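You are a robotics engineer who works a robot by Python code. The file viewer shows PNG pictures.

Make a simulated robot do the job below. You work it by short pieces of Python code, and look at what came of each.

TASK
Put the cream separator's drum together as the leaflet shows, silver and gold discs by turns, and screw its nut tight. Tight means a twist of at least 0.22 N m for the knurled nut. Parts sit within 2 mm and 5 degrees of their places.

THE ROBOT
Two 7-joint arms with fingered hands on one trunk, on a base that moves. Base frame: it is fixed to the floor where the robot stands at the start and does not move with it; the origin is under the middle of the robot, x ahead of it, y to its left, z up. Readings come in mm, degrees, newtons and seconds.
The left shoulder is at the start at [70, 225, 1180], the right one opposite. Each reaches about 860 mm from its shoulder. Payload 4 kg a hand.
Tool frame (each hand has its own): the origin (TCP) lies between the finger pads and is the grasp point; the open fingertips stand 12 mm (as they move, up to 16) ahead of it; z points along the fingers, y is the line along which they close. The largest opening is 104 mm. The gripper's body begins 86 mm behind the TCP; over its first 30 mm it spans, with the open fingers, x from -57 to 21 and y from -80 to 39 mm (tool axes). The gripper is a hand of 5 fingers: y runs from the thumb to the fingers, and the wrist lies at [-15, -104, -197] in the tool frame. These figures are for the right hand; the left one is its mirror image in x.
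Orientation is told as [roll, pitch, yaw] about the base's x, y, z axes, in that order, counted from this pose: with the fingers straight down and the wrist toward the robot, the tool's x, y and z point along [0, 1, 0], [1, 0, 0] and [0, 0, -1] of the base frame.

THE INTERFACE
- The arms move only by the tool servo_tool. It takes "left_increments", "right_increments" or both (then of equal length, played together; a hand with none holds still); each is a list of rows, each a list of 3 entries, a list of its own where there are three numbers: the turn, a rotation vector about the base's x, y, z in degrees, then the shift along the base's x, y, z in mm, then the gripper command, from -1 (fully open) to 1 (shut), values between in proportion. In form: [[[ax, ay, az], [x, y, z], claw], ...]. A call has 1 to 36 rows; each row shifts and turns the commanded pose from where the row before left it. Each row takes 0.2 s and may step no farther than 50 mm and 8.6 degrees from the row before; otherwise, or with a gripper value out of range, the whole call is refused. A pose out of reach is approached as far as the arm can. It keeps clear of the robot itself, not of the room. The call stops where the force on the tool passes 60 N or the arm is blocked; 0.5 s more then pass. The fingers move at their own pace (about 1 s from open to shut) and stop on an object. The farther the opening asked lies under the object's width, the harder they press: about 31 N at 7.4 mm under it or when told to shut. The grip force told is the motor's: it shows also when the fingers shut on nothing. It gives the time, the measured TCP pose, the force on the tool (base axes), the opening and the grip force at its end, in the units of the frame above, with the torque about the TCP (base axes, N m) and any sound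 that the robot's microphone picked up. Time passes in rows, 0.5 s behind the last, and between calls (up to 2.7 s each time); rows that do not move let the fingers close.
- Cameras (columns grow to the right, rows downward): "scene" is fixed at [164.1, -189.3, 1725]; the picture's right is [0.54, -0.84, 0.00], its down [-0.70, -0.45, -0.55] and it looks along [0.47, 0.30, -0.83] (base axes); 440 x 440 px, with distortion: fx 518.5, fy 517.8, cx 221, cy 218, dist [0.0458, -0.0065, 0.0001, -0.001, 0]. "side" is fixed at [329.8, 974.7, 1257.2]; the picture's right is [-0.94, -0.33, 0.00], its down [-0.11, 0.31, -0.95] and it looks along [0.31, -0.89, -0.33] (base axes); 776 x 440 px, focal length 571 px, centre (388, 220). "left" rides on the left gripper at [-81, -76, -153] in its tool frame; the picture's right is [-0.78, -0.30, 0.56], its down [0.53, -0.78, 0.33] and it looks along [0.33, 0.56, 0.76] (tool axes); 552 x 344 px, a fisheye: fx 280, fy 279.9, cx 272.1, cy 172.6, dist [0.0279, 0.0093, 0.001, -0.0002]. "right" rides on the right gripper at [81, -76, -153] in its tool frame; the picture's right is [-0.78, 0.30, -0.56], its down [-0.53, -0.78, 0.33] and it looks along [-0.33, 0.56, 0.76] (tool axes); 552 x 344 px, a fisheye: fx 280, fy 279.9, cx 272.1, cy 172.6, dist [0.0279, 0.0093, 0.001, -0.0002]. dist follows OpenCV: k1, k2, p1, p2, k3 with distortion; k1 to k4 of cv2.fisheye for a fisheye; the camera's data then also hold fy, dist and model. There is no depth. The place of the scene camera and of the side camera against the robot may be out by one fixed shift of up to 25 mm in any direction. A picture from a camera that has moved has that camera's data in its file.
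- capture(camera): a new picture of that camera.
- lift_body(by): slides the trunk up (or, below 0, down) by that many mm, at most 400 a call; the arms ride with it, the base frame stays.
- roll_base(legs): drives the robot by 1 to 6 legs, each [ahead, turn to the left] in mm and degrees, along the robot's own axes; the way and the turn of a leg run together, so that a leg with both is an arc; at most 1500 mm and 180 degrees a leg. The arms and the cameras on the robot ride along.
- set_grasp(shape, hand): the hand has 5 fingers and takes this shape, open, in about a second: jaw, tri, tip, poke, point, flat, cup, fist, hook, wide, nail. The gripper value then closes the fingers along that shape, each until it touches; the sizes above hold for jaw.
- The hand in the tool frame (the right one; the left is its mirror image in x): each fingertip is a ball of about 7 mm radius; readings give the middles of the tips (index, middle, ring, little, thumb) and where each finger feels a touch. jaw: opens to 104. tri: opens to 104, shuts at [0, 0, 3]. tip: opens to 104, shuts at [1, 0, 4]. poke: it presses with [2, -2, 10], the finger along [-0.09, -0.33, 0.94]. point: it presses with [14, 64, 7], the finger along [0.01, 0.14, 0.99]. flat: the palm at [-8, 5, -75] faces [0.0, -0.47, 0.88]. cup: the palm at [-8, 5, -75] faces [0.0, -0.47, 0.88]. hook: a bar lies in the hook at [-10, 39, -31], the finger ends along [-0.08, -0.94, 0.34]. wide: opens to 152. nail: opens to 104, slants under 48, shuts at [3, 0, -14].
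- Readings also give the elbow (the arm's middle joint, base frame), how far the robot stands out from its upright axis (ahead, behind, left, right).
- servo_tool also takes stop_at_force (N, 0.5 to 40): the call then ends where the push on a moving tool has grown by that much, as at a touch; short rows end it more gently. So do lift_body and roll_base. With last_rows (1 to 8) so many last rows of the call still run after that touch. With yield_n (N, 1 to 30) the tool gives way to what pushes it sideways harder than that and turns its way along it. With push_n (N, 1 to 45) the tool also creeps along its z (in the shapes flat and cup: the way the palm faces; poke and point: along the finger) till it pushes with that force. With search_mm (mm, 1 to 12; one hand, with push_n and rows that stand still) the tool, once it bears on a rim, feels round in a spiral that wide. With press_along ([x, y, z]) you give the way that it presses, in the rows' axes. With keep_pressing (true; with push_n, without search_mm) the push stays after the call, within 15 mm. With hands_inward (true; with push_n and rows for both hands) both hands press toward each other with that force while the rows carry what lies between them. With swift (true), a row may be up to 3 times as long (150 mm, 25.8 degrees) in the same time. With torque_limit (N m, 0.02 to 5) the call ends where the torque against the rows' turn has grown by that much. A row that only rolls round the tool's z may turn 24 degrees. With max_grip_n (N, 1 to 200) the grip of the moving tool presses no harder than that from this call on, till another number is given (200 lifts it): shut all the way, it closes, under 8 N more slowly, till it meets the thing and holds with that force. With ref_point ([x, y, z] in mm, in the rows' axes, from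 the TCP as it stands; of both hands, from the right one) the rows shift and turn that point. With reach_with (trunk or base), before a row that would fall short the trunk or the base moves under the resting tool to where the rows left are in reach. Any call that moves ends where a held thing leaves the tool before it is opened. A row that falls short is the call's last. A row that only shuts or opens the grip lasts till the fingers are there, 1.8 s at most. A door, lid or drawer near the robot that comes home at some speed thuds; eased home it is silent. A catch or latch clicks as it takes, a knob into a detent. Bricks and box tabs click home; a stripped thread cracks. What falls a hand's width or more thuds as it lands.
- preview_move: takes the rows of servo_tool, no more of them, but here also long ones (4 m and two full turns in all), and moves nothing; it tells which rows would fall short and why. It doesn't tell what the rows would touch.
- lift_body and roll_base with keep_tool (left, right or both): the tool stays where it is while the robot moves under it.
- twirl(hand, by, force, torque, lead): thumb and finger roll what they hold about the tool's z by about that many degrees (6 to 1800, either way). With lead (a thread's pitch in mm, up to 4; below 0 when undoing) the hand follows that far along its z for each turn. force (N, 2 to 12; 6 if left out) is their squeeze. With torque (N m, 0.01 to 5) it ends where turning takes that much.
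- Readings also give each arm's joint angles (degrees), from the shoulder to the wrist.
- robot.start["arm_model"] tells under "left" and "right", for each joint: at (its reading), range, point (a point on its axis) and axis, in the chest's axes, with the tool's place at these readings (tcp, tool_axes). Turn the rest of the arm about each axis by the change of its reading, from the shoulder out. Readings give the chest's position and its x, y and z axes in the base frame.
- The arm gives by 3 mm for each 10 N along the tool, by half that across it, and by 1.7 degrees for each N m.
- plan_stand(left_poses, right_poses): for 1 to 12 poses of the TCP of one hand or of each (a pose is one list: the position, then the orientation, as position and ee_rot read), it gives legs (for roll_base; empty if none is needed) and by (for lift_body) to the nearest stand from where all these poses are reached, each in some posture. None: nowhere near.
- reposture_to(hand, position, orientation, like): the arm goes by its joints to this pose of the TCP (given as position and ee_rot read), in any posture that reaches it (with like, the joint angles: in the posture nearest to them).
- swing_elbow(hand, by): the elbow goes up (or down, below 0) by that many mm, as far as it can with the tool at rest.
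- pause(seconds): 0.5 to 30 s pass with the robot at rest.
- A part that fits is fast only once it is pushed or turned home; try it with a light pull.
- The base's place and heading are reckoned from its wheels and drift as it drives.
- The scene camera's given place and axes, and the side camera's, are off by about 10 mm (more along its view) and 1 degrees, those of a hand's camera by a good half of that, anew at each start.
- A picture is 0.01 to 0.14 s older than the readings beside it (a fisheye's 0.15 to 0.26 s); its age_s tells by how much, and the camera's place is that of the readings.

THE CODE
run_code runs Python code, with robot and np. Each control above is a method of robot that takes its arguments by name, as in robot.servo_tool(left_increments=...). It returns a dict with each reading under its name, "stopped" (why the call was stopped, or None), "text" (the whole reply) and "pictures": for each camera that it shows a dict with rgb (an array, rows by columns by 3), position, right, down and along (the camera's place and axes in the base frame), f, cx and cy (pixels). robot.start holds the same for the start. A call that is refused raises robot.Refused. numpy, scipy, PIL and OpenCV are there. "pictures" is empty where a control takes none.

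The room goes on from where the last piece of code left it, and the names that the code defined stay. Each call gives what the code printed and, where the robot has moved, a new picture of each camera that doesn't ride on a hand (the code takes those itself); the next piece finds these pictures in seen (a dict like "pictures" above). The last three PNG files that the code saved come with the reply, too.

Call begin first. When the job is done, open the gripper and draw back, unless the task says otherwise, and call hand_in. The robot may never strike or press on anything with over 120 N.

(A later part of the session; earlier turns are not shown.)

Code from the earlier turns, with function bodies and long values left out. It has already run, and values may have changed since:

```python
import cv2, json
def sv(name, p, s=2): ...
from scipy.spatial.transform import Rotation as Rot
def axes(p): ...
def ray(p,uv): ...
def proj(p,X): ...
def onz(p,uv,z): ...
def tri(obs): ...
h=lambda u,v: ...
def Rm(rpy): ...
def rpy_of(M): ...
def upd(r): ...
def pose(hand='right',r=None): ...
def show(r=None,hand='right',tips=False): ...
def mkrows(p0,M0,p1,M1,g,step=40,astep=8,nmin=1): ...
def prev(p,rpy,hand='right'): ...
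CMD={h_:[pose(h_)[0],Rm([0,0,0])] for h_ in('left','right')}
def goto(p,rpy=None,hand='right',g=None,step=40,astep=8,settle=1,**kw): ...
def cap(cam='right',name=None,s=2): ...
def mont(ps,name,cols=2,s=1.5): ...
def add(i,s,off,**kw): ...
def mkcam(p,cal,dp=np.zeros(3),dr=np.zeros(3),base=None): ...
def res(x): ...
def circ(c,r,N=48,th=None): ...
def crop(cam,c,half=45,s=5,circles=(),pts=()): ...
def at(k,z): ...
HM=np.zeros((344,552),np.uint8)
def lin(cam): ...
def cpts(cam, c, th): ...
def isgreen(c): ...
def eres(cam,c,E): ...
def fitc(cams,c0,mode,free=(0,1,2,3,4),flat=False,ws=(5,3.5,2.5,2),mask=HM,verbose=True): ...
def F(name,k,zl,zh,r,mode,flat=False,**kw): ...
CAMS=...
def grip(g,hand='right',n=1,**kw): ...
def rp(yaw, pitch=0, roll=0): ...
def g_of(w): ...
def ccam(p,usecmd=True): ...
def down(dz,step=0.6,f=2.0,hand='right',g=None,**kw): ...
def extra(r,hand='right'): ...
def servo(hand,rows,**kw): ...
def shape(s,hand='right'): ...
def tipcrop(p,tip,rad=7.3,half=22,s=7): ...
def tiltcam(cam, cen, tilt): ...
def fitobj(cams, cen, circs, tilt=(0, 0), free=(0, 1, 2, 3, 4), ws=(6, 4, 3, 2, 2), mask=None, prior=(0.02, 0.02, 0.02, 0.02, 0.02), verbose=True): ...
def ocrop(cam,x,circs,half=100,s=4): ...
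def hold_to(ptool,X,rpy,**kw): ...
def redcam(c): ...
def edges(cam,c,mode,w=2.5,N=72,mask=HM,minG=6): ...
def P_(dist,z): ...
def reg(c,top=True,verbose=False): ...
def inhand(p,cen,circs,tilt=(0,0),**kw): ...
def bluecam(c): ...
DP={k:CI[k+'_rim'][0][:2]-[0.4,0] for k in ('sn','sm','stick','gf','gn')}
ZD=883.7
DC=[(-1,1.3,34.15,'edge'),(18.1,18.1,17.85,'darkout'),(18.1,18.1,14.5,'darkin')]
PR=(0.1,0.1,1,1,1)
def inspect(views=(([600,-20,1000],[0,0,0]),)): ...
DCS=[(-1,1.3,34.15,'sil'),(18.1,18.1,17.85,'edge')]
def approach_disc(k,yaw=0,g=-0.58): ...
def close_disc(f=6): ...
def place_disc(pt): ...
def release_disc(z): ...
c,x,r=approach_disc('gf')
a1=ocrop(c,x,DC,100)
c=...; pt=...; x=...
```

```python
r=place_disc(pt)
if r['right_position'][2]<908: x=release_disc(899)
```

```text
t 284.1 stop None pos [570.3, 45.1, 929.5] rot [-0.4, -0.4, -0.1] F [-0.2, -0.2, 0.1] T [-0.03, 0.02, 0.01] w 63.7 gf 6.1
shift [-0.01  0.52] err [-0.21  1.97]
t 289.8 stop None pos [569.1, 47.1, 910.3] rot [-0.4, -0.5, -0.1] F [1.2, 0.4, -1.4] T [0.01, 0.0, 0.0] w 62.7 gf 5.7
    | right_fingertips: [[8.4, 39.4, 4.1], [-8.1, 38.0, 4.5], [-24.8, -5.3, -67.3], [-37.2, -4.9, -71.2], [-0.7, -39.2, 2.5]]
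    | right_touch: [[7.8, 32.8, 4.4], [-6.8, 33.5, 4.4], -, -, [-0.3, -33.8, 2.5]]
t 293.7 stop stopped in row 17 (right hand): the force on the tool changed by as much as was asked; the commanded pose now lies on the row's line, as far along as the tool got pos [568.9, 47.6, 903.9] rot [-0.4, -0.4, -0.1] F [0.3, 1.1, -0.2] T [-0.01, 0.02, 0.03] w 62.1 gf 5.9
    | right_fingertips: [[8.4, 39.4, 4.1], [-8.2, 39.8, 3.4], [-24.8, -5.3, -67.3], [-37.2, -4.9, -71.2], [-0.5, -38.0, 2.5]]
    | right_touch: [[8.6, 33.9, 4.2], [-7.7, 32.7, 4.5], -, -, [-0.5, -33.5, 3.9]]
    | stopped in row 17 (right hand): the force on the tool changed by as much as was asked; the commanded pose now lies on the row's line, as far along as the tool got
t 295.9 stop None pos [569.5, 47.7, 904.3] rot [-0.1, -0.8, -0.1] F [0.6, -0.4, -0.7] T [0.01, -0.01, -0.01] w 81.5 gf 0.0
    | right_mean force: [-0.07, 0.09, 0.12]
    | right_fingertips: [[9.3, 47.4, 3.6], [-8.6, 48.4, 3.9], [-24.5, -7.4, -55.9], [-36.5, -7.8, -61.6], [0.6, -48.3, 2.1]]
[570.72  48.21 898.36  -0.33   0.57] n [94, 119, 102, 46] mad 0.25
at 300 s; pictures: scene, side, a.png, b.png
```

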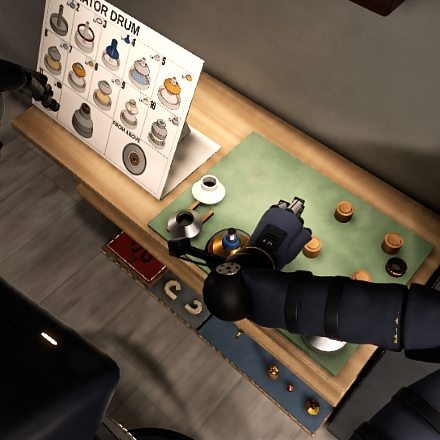

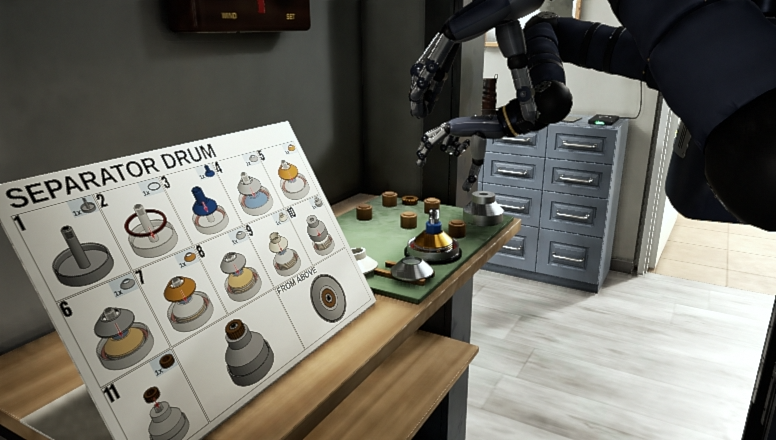

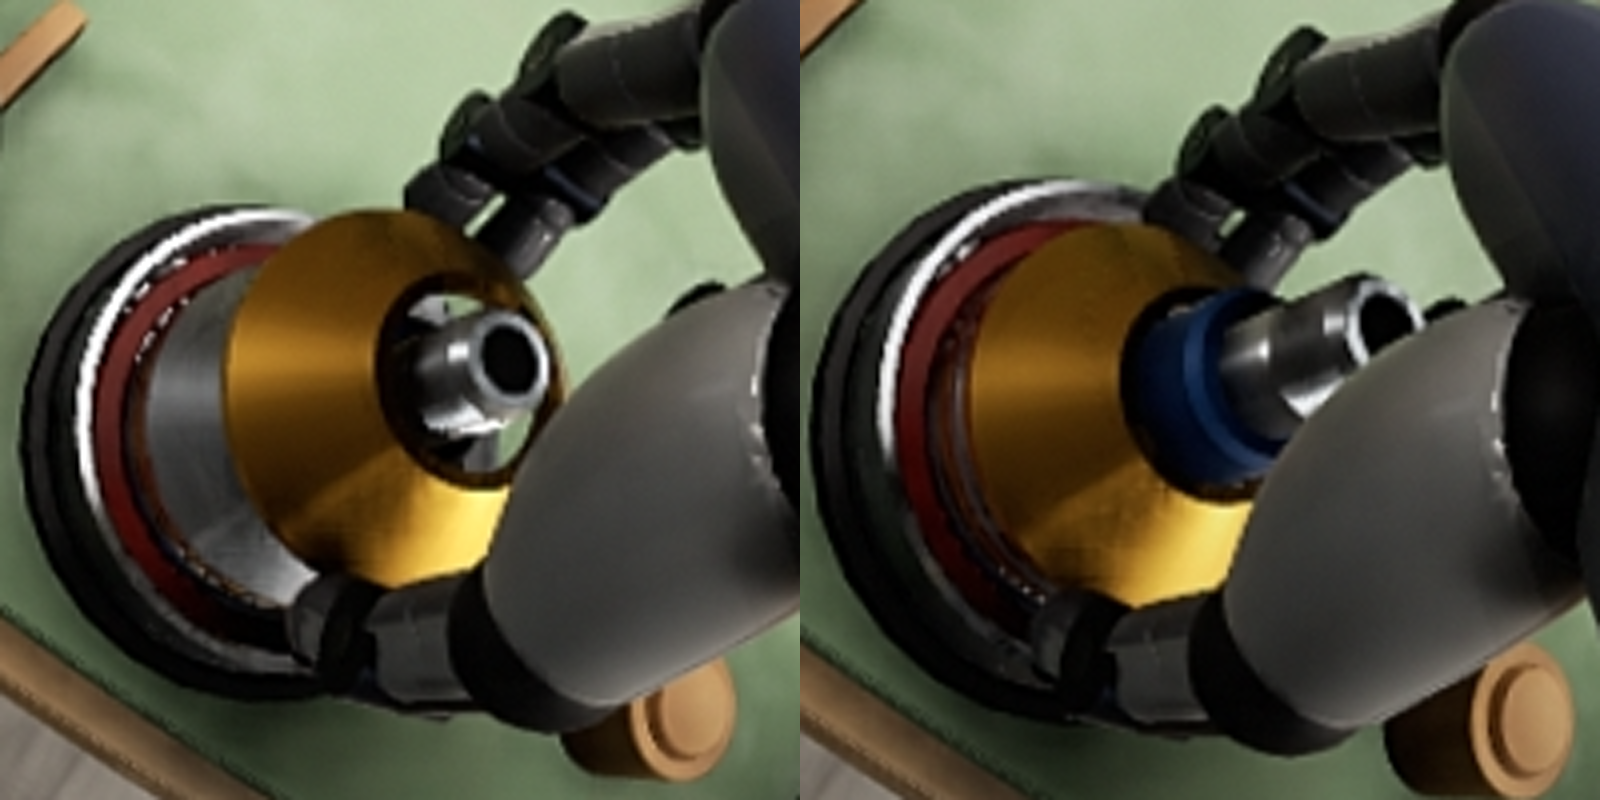

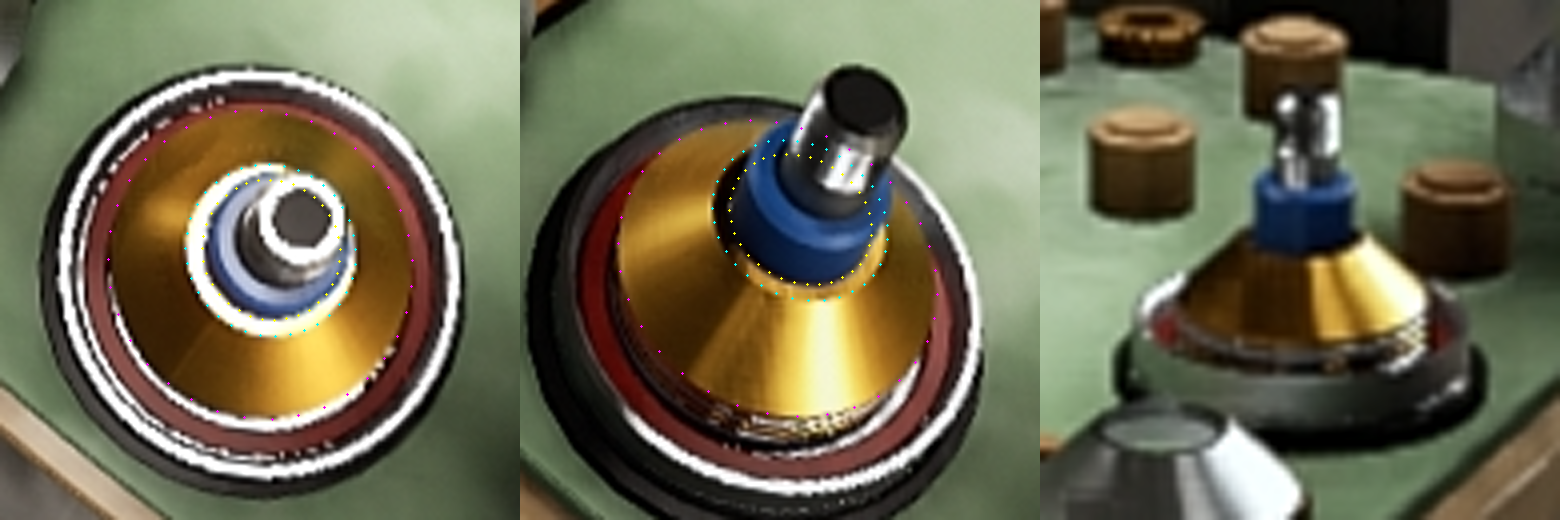

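```python
r=goto([600,-20,1000],[0,0,0])
V=[]
for P,o_ in [([660,90,1000],[0,0,0]),([600,130,990],[0,0,0])]:
    r=goto(P,o_,settle=2); V.append(ccam(cap()))
show(r,tips=True)
def ortho(c,z,x0,x1,y0,y1,s=5,grid=20):
    xs=np.arange(x1,x0,-1/s); ys=np.arange(y1,y0,-1/s); Y,X=np.meshgrid(ys,xs)
    uv=proj(c,np.c_[X.ravel(),Y.ravel(),np.full(X.size,z)]).reshape(*X.shape,2).astype(np.float32)
    a=cv2.remap(c['rgb'],uv[...,0],uv[...,1],cv2.INTER_CUBIC)
    for gx in range(int(np.ceil(x0/grid))*grid,int(x1),grid):
        for gy in range(int(np.ceil(y0/grid))*grid,int(y1),grid): cv2.drawMarker(a,(int((y1-gy)*s),int((x1-gx)*s)),(255,0,255),cv2.MARKER_CROSS,7,1)
        cv2.putText(a,str(gx),(2,int((x1-gx)*s)+4),0,0.5,(255,255,0),1)
    for gy in range(int(np.ceil(y0/grid))*grid,int(y1),grid): cv2.putText(a,str(gy),(int((y1-gy)*s)-14,14),0,0.5,(255,255,0),1)
    return a
mont([ortho(c,882,510,720,90,230) for c in V],'a',2,1)
```

```text
t 303.7 stop None pos [600.9, 129.8, 990.0] rot [0.2, -0.1, -0.3] F [0.5, 0.5, -0.1] T [0.03, -0.03, -0.05] w 81.6 gf 0.1
   right_mean force [0.03, 0.28, 0.0]
   right_fingertips [[9.3, 47.4, 3.6], [-8.6, 48.4, 3.9], [-24.5, -7.4, -55.9], [-36.5, -7.8, -61.6], [0.6, -48.3, 2.1]]
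   right_joint angles [100.1, -2.5, -99.3, 86.8, -116.9, 81.4, -86.0]
   right_elbow [463.4, -191.9, 1232.1]
   right joints allow a turn about the tool's z of [50.0, -60.0]
at 304 s; pictures: scene, side, a.png
```

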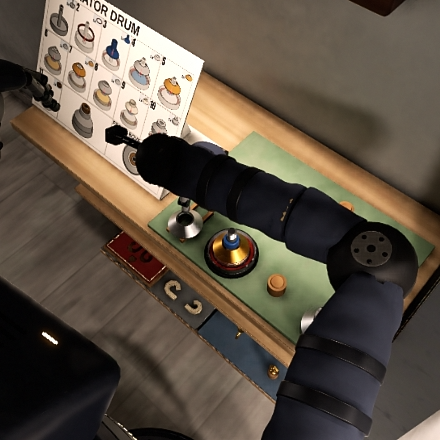

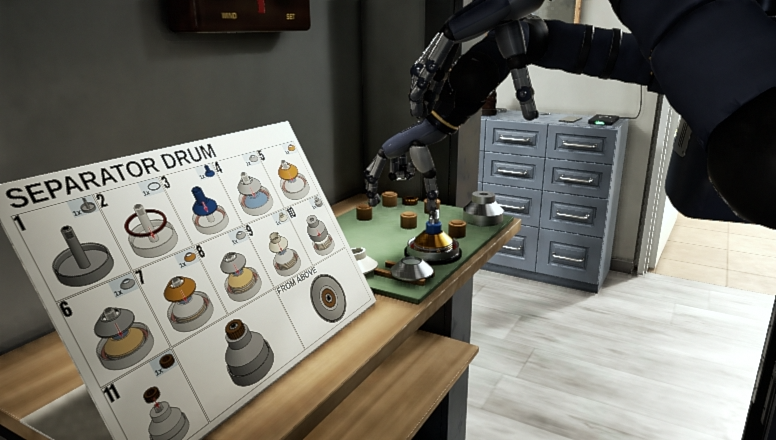

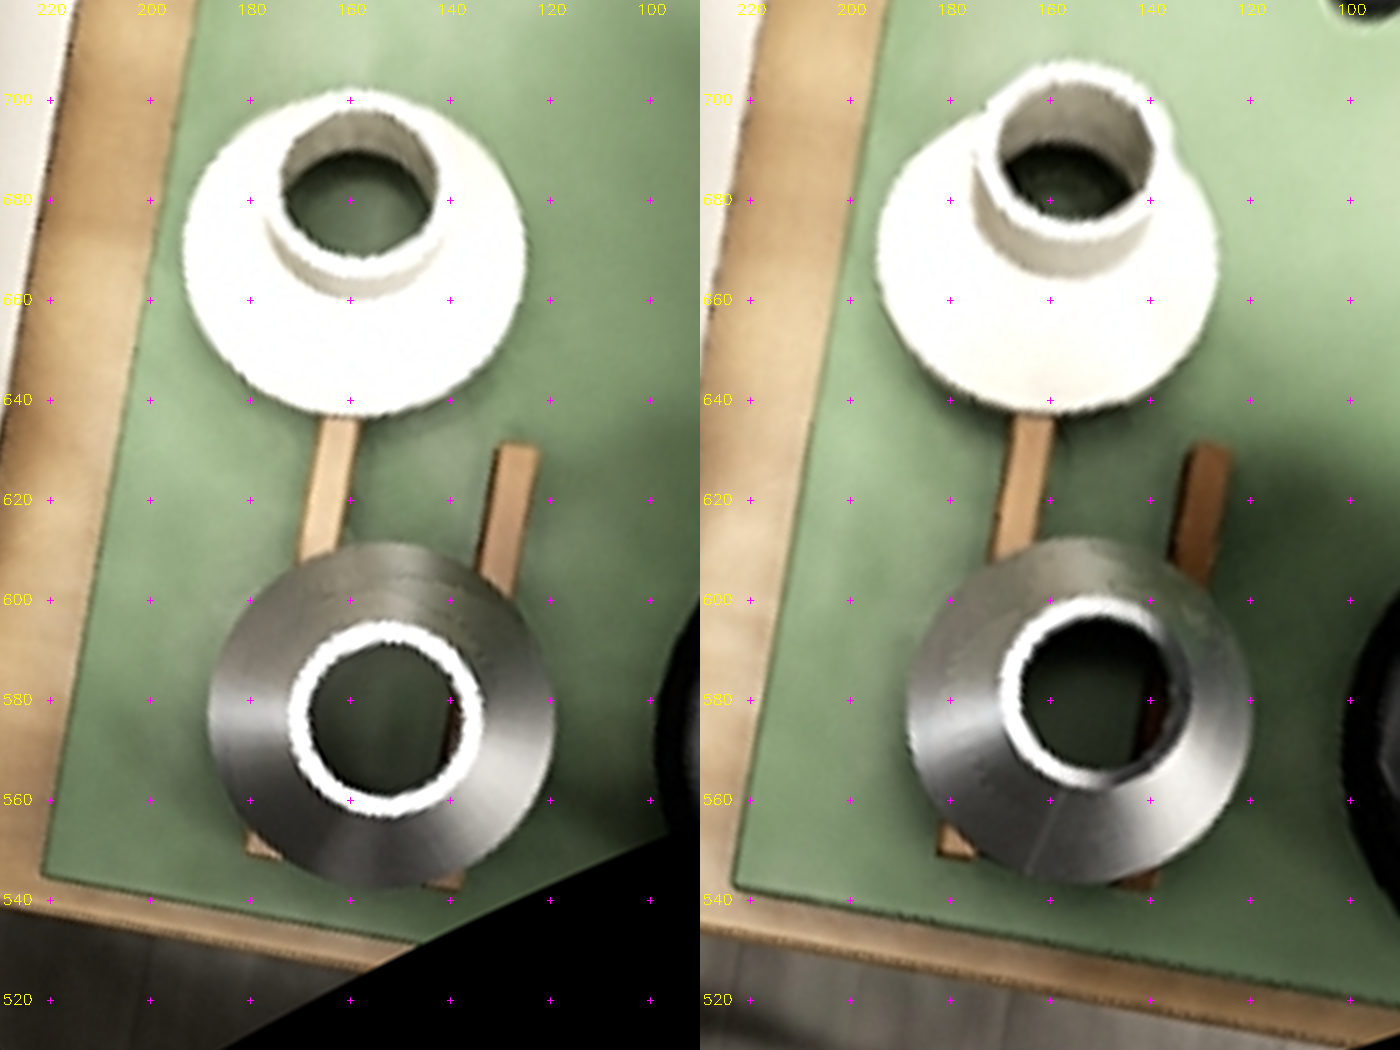

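```python
for c in V: fitobj([c],[*DP['stick'],ZD],DCS,free=(0,1),ws=(4,2,2))
DP['stick']=np.array([577.3,155.3])
r=prev([577,155,990],[0,0,48]); 
p0,M0=CMD['right']; rows=mkrows(p0,M0,[577,155,990],Rm([0,0,48]),-0.58)+mkrows(np.array([577,155,990.]),M0,[577,155,886],M0,-0.58)
t=robot.preview_move(right_increments=rows)['text']; print(t)
if 'every row is in reach' in t:
    c,x,r=approach_disc('stick',yaw=48); sv('a',ocrop(c,x,DC,110),1); show(r,tips=True)
```

```text
[577.04 153.91 883.7    0.     0.  ] n [81, 120] mad 0.18
[577.48 154.98 883.7    0.     0.  ] n [72, 119] mad 0.2
[577, 155, 990] [0, 0, 48] every row is in reach
right fingertips at the last pose, as now bent (base frame): [[601.0, 196.0, 987.0], [614.0, 185.0, 987.0], [591.0, 133.0, 1047.0], [598.0, 125.0, 1053.0], [545.0, 119.0, 988.0]]
every row is in reach
right fingertips at the last pose, as now bent (base frame): [[602.0, 196.0, 883.0], [615.0, 185.0, 883.0], [591.0, 133.0, 943.0], [599.0, 125.0, 949.0], [545.0, 119.0, 884.0]]
[576.82 155.48 883.7    0.     0.  ] n [71, 118] mad 0.35
t 308.7 stop None pos [575.6, 154.8, 886.0] rot [-0.1, -0.3, 48.0] F [-0.5, 0.8, -0.3] T [0.01, 0.0, -0.02] w 82.8 gf 0.0
    | right_fingertips: [[8.2, 47.9, 3.7], [-8.6, 48.4, 3.9], [-24.5, -7.4, -55.9], [-36.5, -7.8, -61.6], [-1.1, -49.4, 3.2]]
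[471.3, -230.3, 1163.4]
[578.02 156.38 880.6    0.     0.  ] n [43, 90] mad 0.23
t 308.7 stop None pos [575.6, 154.8, 886.0] rot [-0.1, -0.3, 48.0] F [-0.5, 0.8, -0.3] T [0.01, 0.0, -0.02] w 82.8 gf 0.0
   right_fingertips [[8.2, 47.9, 3.7], [-8.6, 48.4, 3.9], [-24.5, -7.4, -55.9], [-36.5, -7.8, -61.6], [-1.1, -49.4, 3.2]]
   right_joint angles [87.6, 4.4, -103.8, 88.7, -121.3, 48.5, -128.9]
   right_elbow [471.3, -230.3, 1163.4]
   right joints allow a turn about the tool's z of [90.0, -20.0]
at 309 s; pictures: scene, side, a.png
```

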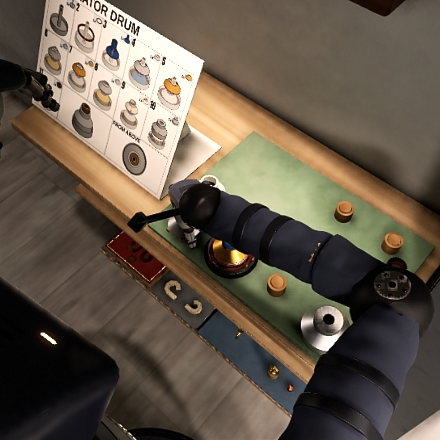

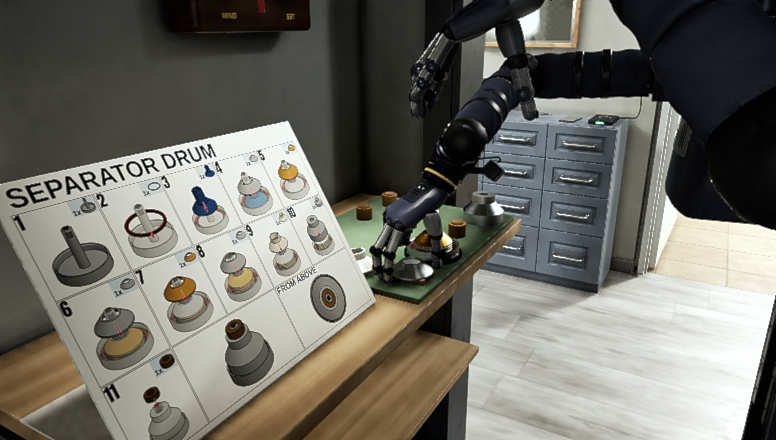

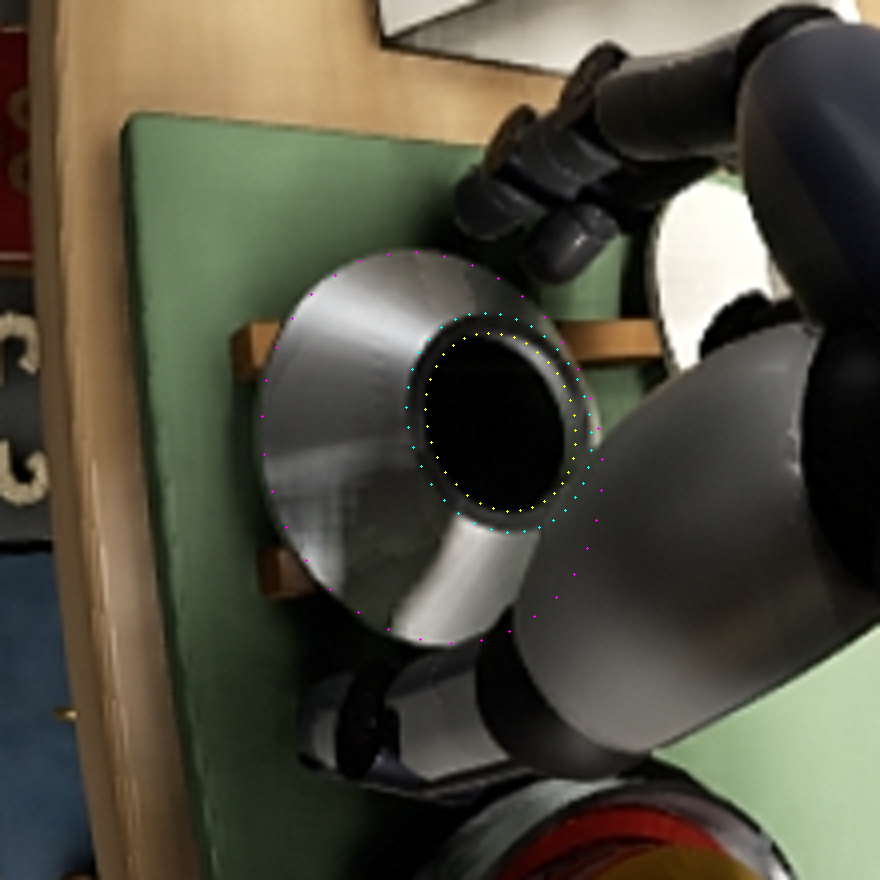

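```python
r=hold_to([0,0.7,3.45],[577.2,155.4,ZD-0.5],[0,-0.6,58],astep=4,settle=1); show(r)
c,x,pt,ax=close_disc()
sv('a',ocrop(c,x,DC,110),1)
```

```text
t 309.9 stop None pos [577.1, 154.3, 887.4] rot [0.0, -0.9, 58.0] F [-0.3, 0.0, -0.2] T [0.04, 0.02, 0.04] w 82.8 gf 0.1
t 311.6 stop None pos [577.0, 154.5, 887.4] rot [0.0, -0.9, 58.0] F [-0.6, 0.3, -1.1] T [0.0, 0.01, -0.01] w 63.0 gf 6.3
    | right_mean force: [0.04, -0.33, -0.08]
    | right_fingertips: [[9.9, 39.6, 3.8], [-7.9, 39.2, 3.6], [-25.2, -8.3, -61.0], [-35.2, -7.8, -66.0], [-0.4, -38.5, 2.7]]
    | right_touch: [[7.6, 34.5, 4.4], [-6.7, 32.9, 3.9], -, -, [1.3, -32.8, 2.8]]
t 313.1 stop None pos [577.8, 155.5, 898.6] rot [0.0, -0.9, 58.0] F [-0.7, -0.1, -0.5] T [0.01, 0.01, -0.01] w 63.1 gf 5.5
    | right_mean force: [-0.25, 0.13, -0.45]
    | right_fingertips: [[9.9, 39.6, 3.8], [-7.9, 39.2, 3.6], [-24.4, -4.1, -66.1], [-36.5, -5.9, -70.2], [-0.4, -38.5, 2.7]]
    | right_touch: [[7.6, 34.3, 3.4], [-7.0, 33.2, 4.1], -, -, [0.9, -32.9, 3.3]]
[574.12 155.44 898.05   4.64   3.22] n [63, 10, 51] mad 0.44
  in tool [ 2.86 -1.43 -0.45] axis [-5.18 -1.45]
at 313 s; pictures: scene, side, a.png
```

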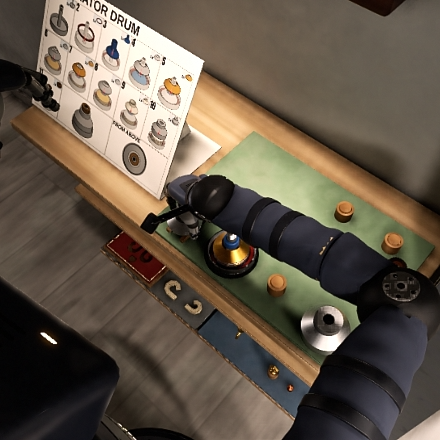

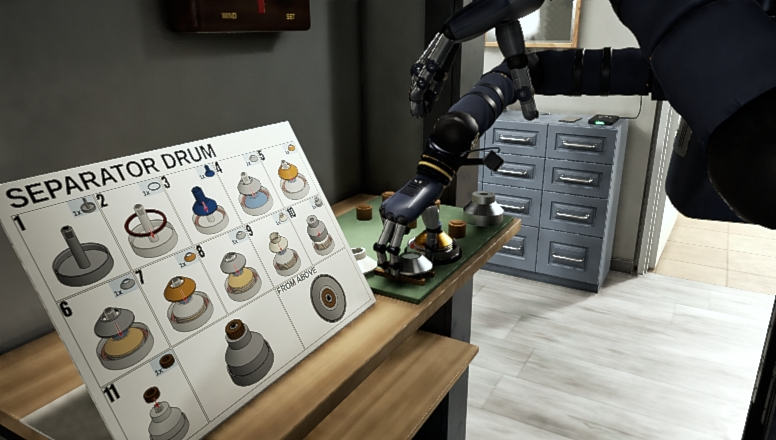

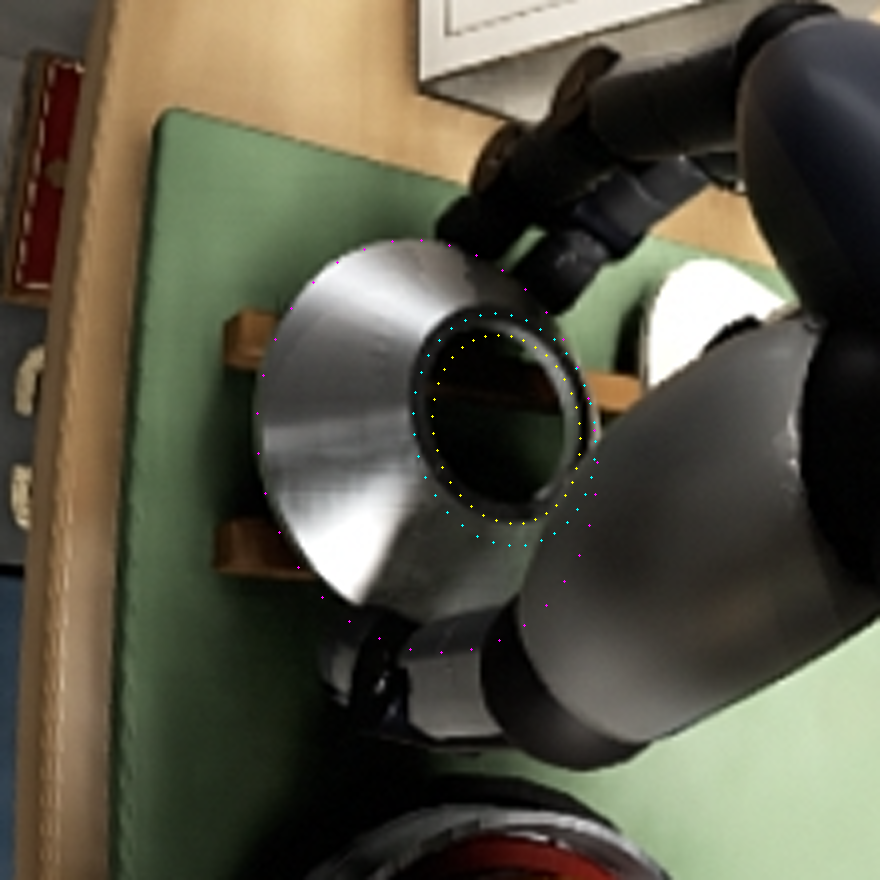

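```python
r=goto([*CMD['right'][0][:2],990],step=15); r=goto([660,50,990],[0,-0.6,0],step=20,astep=5); r=goto([680,20,925],step=15,settle=2); show(r); extra(r)
p=cap(); c,x,pt,ax=inhand(p,p['tcp']+p['R']@[0.5,2.0,3.2],[DC[0],(18.1,18.1,17.85,'edge')],ws=(2,1.5,1.5),prior=PR)
sv('a',ocrop(c,x,DC,100),1)
```

```text
t 319.4 stop None pos [681.3, 19.9, 925.5] rot [-0.4, -0.6, 0.2] F [0.2, 0.4, -0.1] T [0.0, 0.01, -0.03] w 62.1 gf 5.4
    | right_mean force: [0.2, 0.23, -0.24]
    | right_fingertips: [[9.9, 39.6, 3.8], [-7.6, 38.0, 4.5], [-24.4, -4.1, -66.1], [-36.5, -5.9, -70.2], [-0.1, -38.9, 2.5]]
    | right_touch: [[8.2, 33.2, 4.0], [-7.0, 32.9, 4.3], -, -, [1.5, -32.6, 2.9]]
[684.43  19.75 920.03   0.9   -0.55] n [78, 91] mad 0.24
  in tool [-0.08  3.45  5.5 ] axis [-1.17  0.05]
at 319 s; pictures: scene, side, a.png
```

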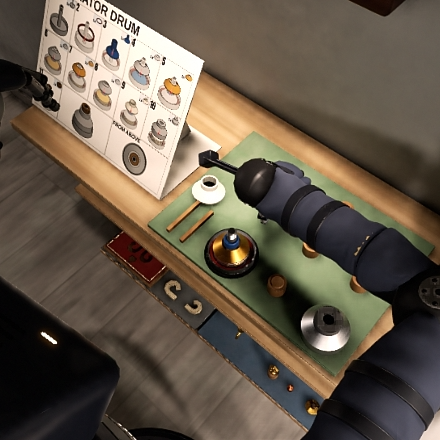

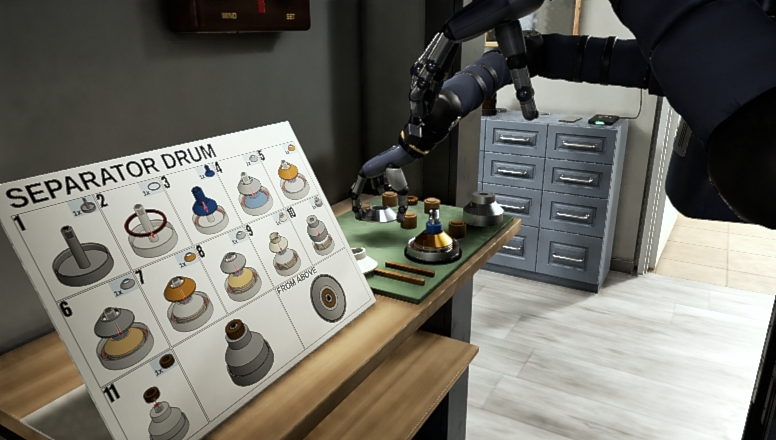

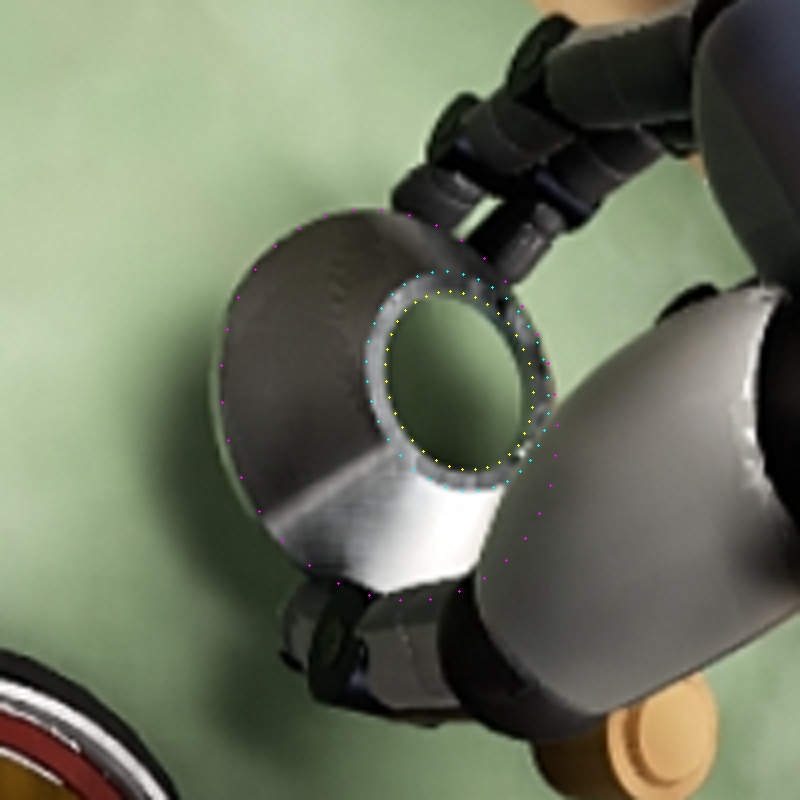

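```python
pt=np.array([0.7,2.0,3.2]); AX=np.array([571.3,47.3])
r=place_disc(pt)
if r['right_position'][2]<909: x=release_disc(902.6)
```

```text
t 326.0 stop None pos [569.0, 46.3, 928.7] rot [0.2, -0.6, 0.2] F [0.3, 0.3, -0.9] T [-0.01, 0.05, 0.01] w 62.3 gf 6.4
shift [ 0.11 -0.22] err [ 0.14 -0.41]
t 331.5 stop None pos [569.7, 46.3, 909.9] rot [0.2, -0.6, 0.2] F [0.7, -0.1, -0.7] T [-0.02, -0.01, 0.0] w 61.1 gf 6.3
    | right_fingertips: [[9.1, 38.7, 3.9], [-8.8, 37.5, 5.8], [-24.4, -4.1, -66.1], [-36.5, -5.9, -70.2], [-0.1, -38.9, 2.5]]
    | right_touch: [[7.9, 33.1, 3.8], [-8.0, 33.0, 5.0], -, -, [1.5, -33.7, 3.6]]
t 334.5 stop stopped in row 13 (right hand): the force on the tool changed by as much as was asked; the commanded pose now lies on the row's line, as far along as the tool got pos [569.6, 45.6, 905.2] rot [0.2, -0.6, 0.2] F [-0.6, -0.3, 0.4] T [0.03, 0.01, 0.02] w 61.1 gf 5.9
    | right_fingertips: [[9.1, 38.7, 3.9], [-8.3, 38.5, 4.0], [-24.4, -4.1, -66.1], [-36.5, -5.9, -70.2], [-0.4, -37.7, 3.3]]
    | right_touch: [[8.2, 34.0, 3.4], [-6.8, 32.6, 3.3], -, -, [0.6, -33.1, 2.9]]
    | stopped in row 13 (right hand): the force on the tool changed by as much as was asked; the commanded pose now lies on the row's line, as far along as the tool got
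t 336.7 stop None pos [570.3, 46.0, 905.5] rot [0.2, -0.6, 0.2] F [0.1, -0.3, -0.1] T [0.02, 0.01, -0.01] w 78.4 gf 0.1
    | right_mean force: [0.05, 0.15, -0.33]
    | right_fingertips: [[9.2, 47.3, 4.0], [-8.0, 46.0, 4.1], [-25.3, -8.3, -56.0], [-35.4, -8.3, -60.8], [0.4, -47.8, 2.4]]
[570.97  48.28 902.31  -0.49  -0.76] n [101, 112, 101, 55] mad 0.39
at 341 s; pictures: scene, side, a.png, b.png
```

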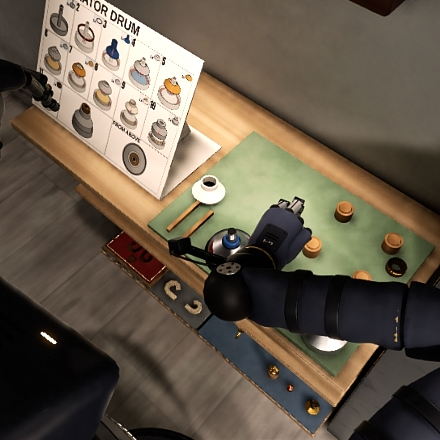

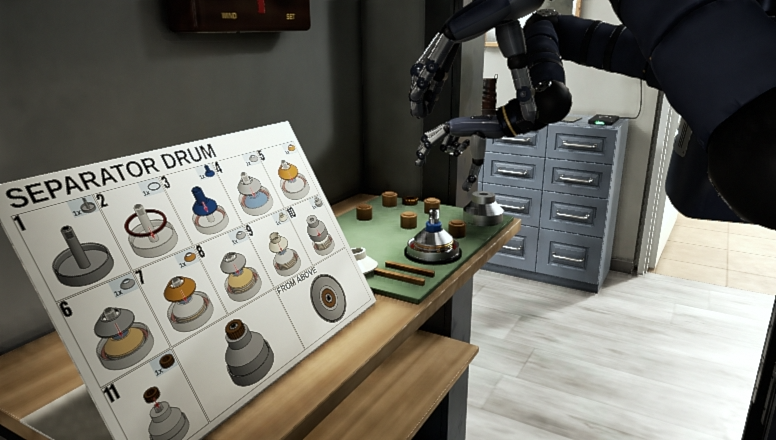

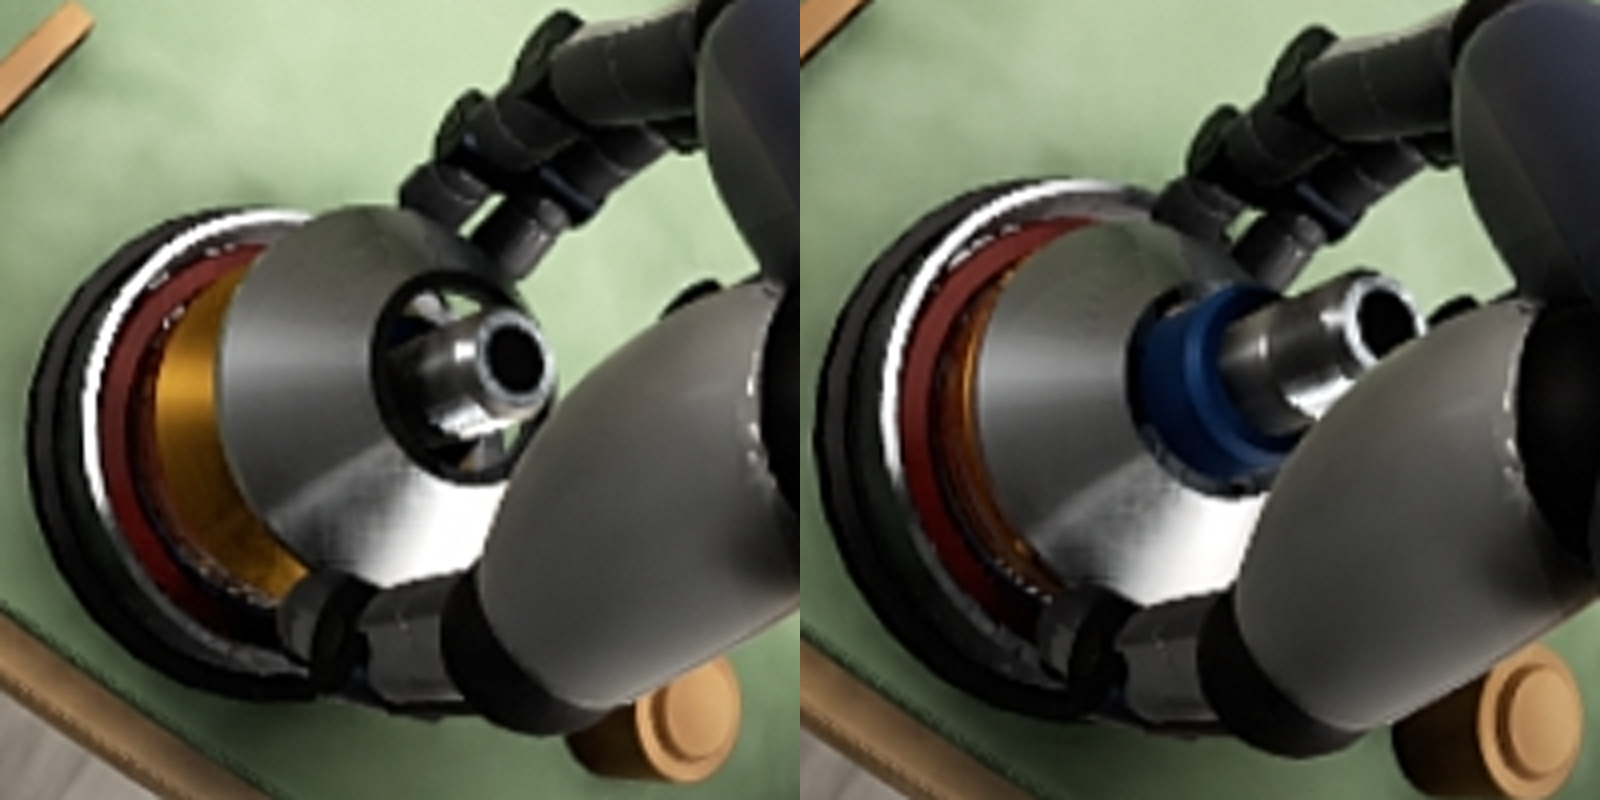

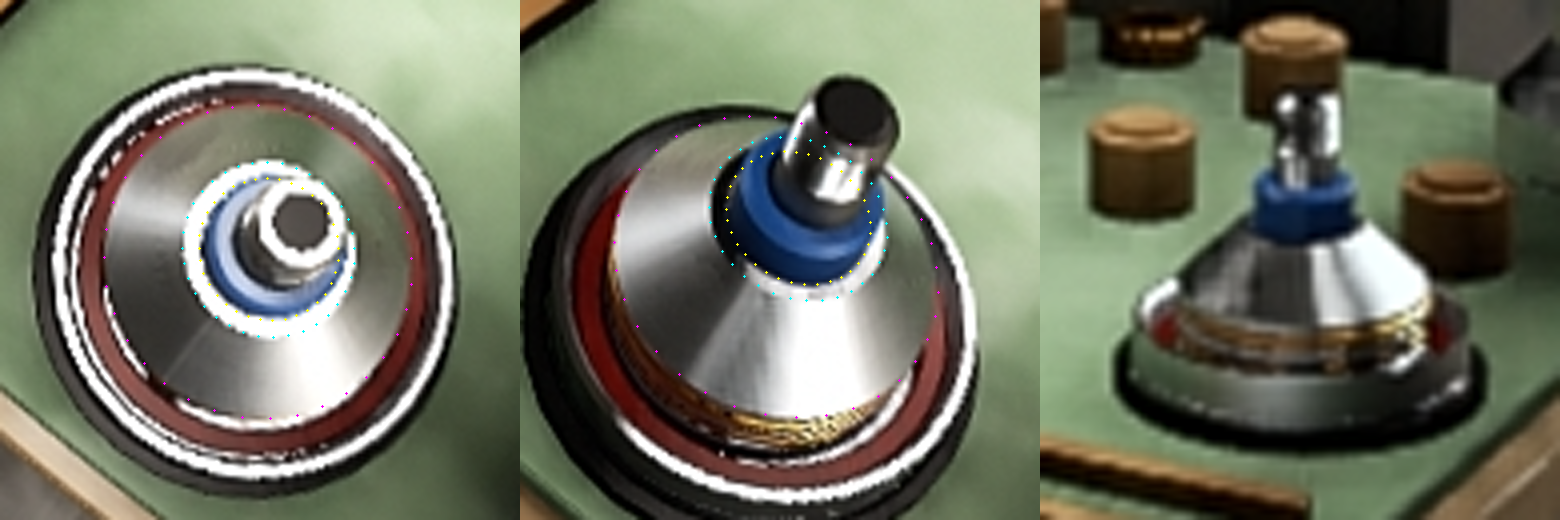

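```python
r=goto([600,-20,1000],[0,0,0])
OC=[]
for q in CAMS:
    q=dict(q); q['position']=q['position']-[0.4,0,2.4]; OC.append(q)
WV=[OC[i] for i in (0,1,2,3,6,7,8,10,11,12)]+V
xw=fitobj(WV,[669.4,161,878.5],[(-1.4,1.4,34.3,'sil')],tilt=(0,9),mask=HM,ws=(3,2,2))
TW=[tiltcam(q,xw[:3],xw[3:]) for q in WV]
fitc(TW,[0,0,29,29,14.5],'darkin',flat=True,ws=(2,1.5,1.5))
fitc(TW,[0,0,29,29,18],'darkout',flat=True,ws=(2,1.5,1.5))
WC=[(-1.4,1.4,34.3,'sil'),(29,29,14.5,'darkin'),(29,29,17.9,'darkout'),(18,18,17.9,'edge')]
mont([ocrop(q,xw,WC,45,6) for q in (OC[2],OC[10],OC[11],OC[6],V[0],V[1])],'a',3,1)
```

```text
[670.25 161.13 879.25  -0.12  10.36] n [76, 74, 89, 112, 77, 79, 77, 89, 57, 79, 78, 85] mad 0.26
[-1.08 -0.38 28.28 28.28 14.37] n 831 views 12 mad 0.16
[-0.96 -0.41 28.28 28.28 18.21] n 752 views 12 mad 0.3
at 342 s; pictures: scene, side, a.png
```

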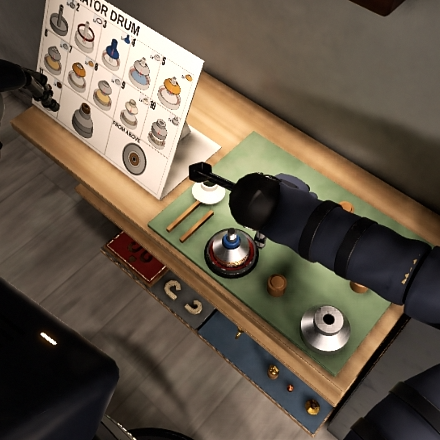

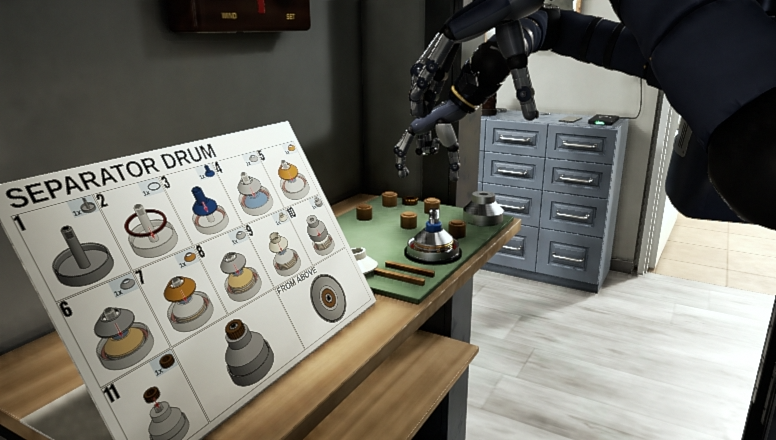

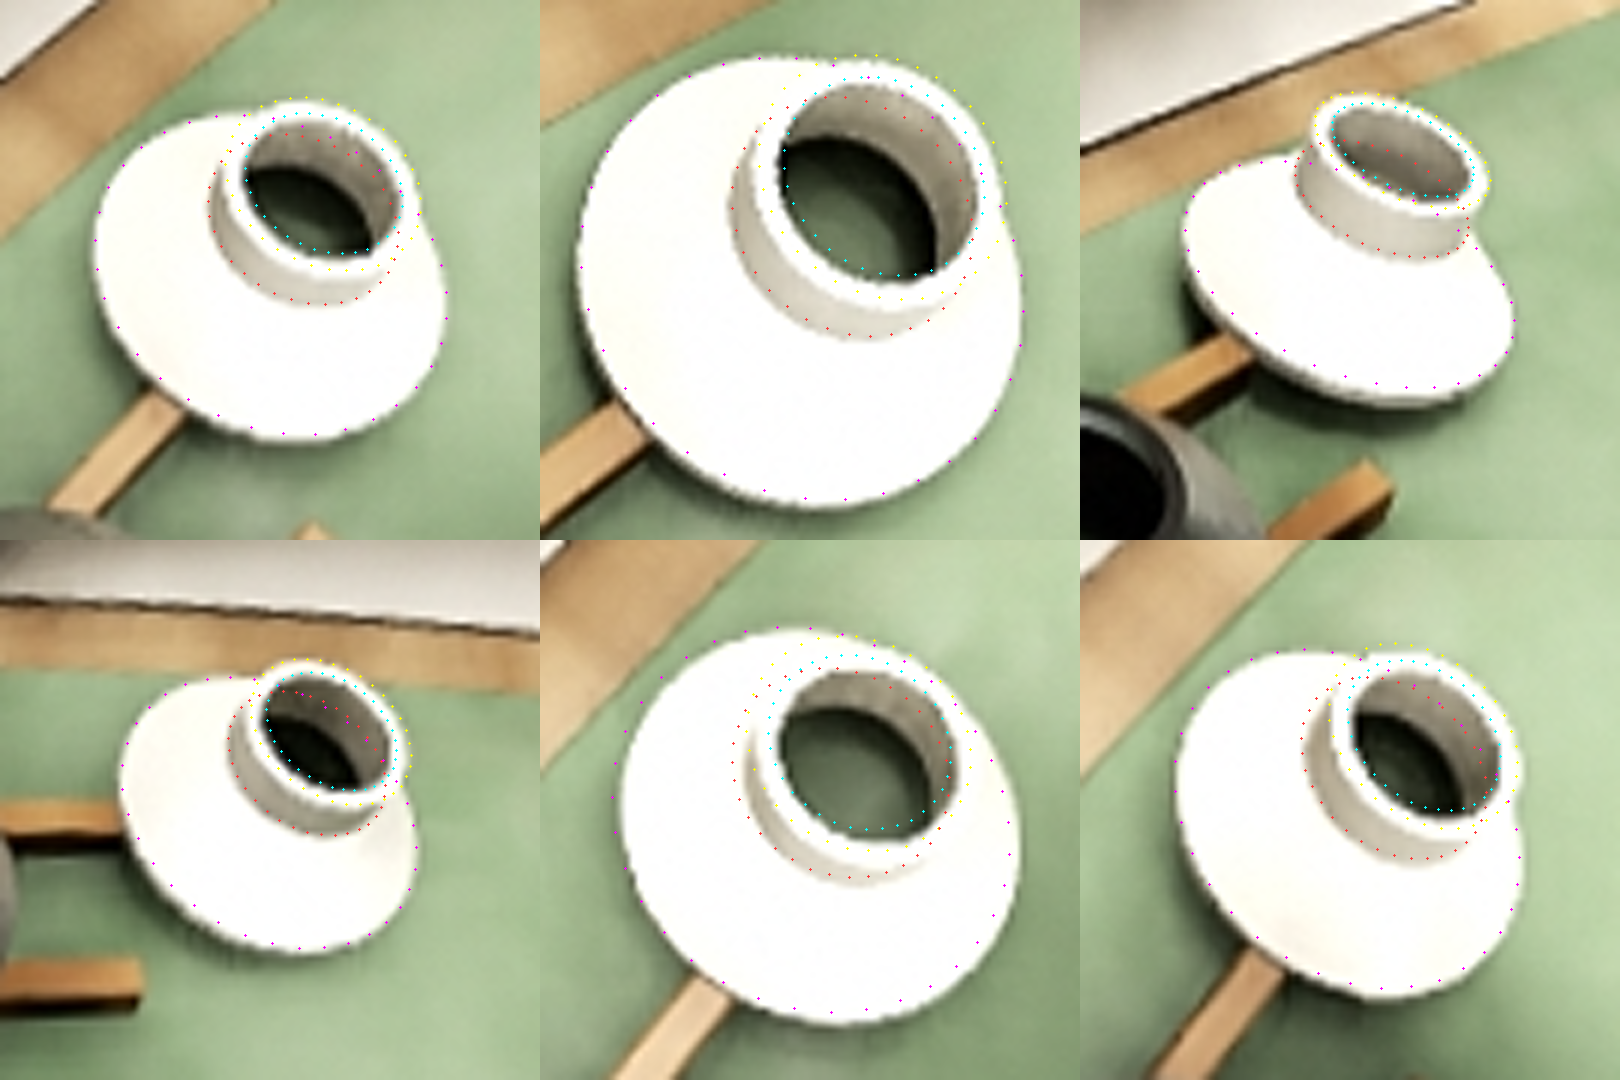

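```python
WC=[(-1.4,1.4,34.3,'sil'),(28.3,28.3,14.4,'darkin')]
xw=fitobj(WV,xw[:3],WC,tilt=(0,8.5),mask=HM,ws=(2,2))
Q=Rot.from_rotvec([xw[3],xw[4],0],degrees=True).as_matrix(); axw=Q[:,2]
o=rpy_of(Q@Rm([0,-0.6,20])); G=xw[:3]+24.3*axw; tp=np.array([0,0.7,3.45]); print(o,G)
r=hold_to(tp,G+axw*90,o,g=-0.02); show(r)
r=hold_to(tp,G+axw*25,o,step=20,settle=2); show(r)
p=cap(); c=ccam(p); x2=fitobj([c],xw[:3],WC,tilt=xw[3:],free=(0,1),ws=(3,2,2))
G=G+np.r_[0.5*(x2[:2]-xw[:2]),0]
r=hold_to(tp,G,o,step=3,settle=1,stop_at_force=2.5); show(r); extra(r)
p=cap(); c=ccam(p); x2=fitobj([c],xw[:3],WC,tilt=xw[3:],free=(0,1,2),ws=(3,2,2))
sv('a',ocrop(c,x2,WC,100),1)
```

```text
[670.01 161.06 879.02   0.17   9.19] n [77, 120, 72, 120, 89, 120, 114, 120, 77, 120, 79, 120, 80, 120, 91, 120, 57, 120, 78, 120, 86, 80, 85, 120] mad 0.24
[ 3.32  7.97 20.21] [673.89 160.99 903.01]
t 344.1 stop None pos [686.1, 159.5, 992.9] rot [3.4, 7.9, 20.1] F [-0.5, -0.2, 0.2] T [0.01, -0.02, 0.01] w 52.8 gf 0.1
t 345.5 stop None pos [677.4, 160.9, 931.1] rot [3.4, 7.9, 20.1] F [-0.4, -0.3, -0.1] T [0.02, 0.02, 0.05] w 52.8 gf 0.0
[669.08 160.67 879.02   0.17   9.19] n [93, 118] mad 0.27
t 347.6 stop None pos [673.7, 159.9, 906.4] rot [3.4, 7.9, 20.2] F [-0.1, -0.4, -0.5] T [0.02, 0.03, -0.02] w 52.8 gf 0.1
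    | right_fingertips: [[9.3, 33.3, 4.7], [-9.1, 34.2, 4.0], [-25.3, -7.3, -55.2], [-35.8, -8.0, -61.5], [0.2, -35.2, 2.9]]
[669.08 160.87 877.25   0.17   9.19] n [56, 114] mad 0.21
at 348 s; pictures: scene, side, a.png
```

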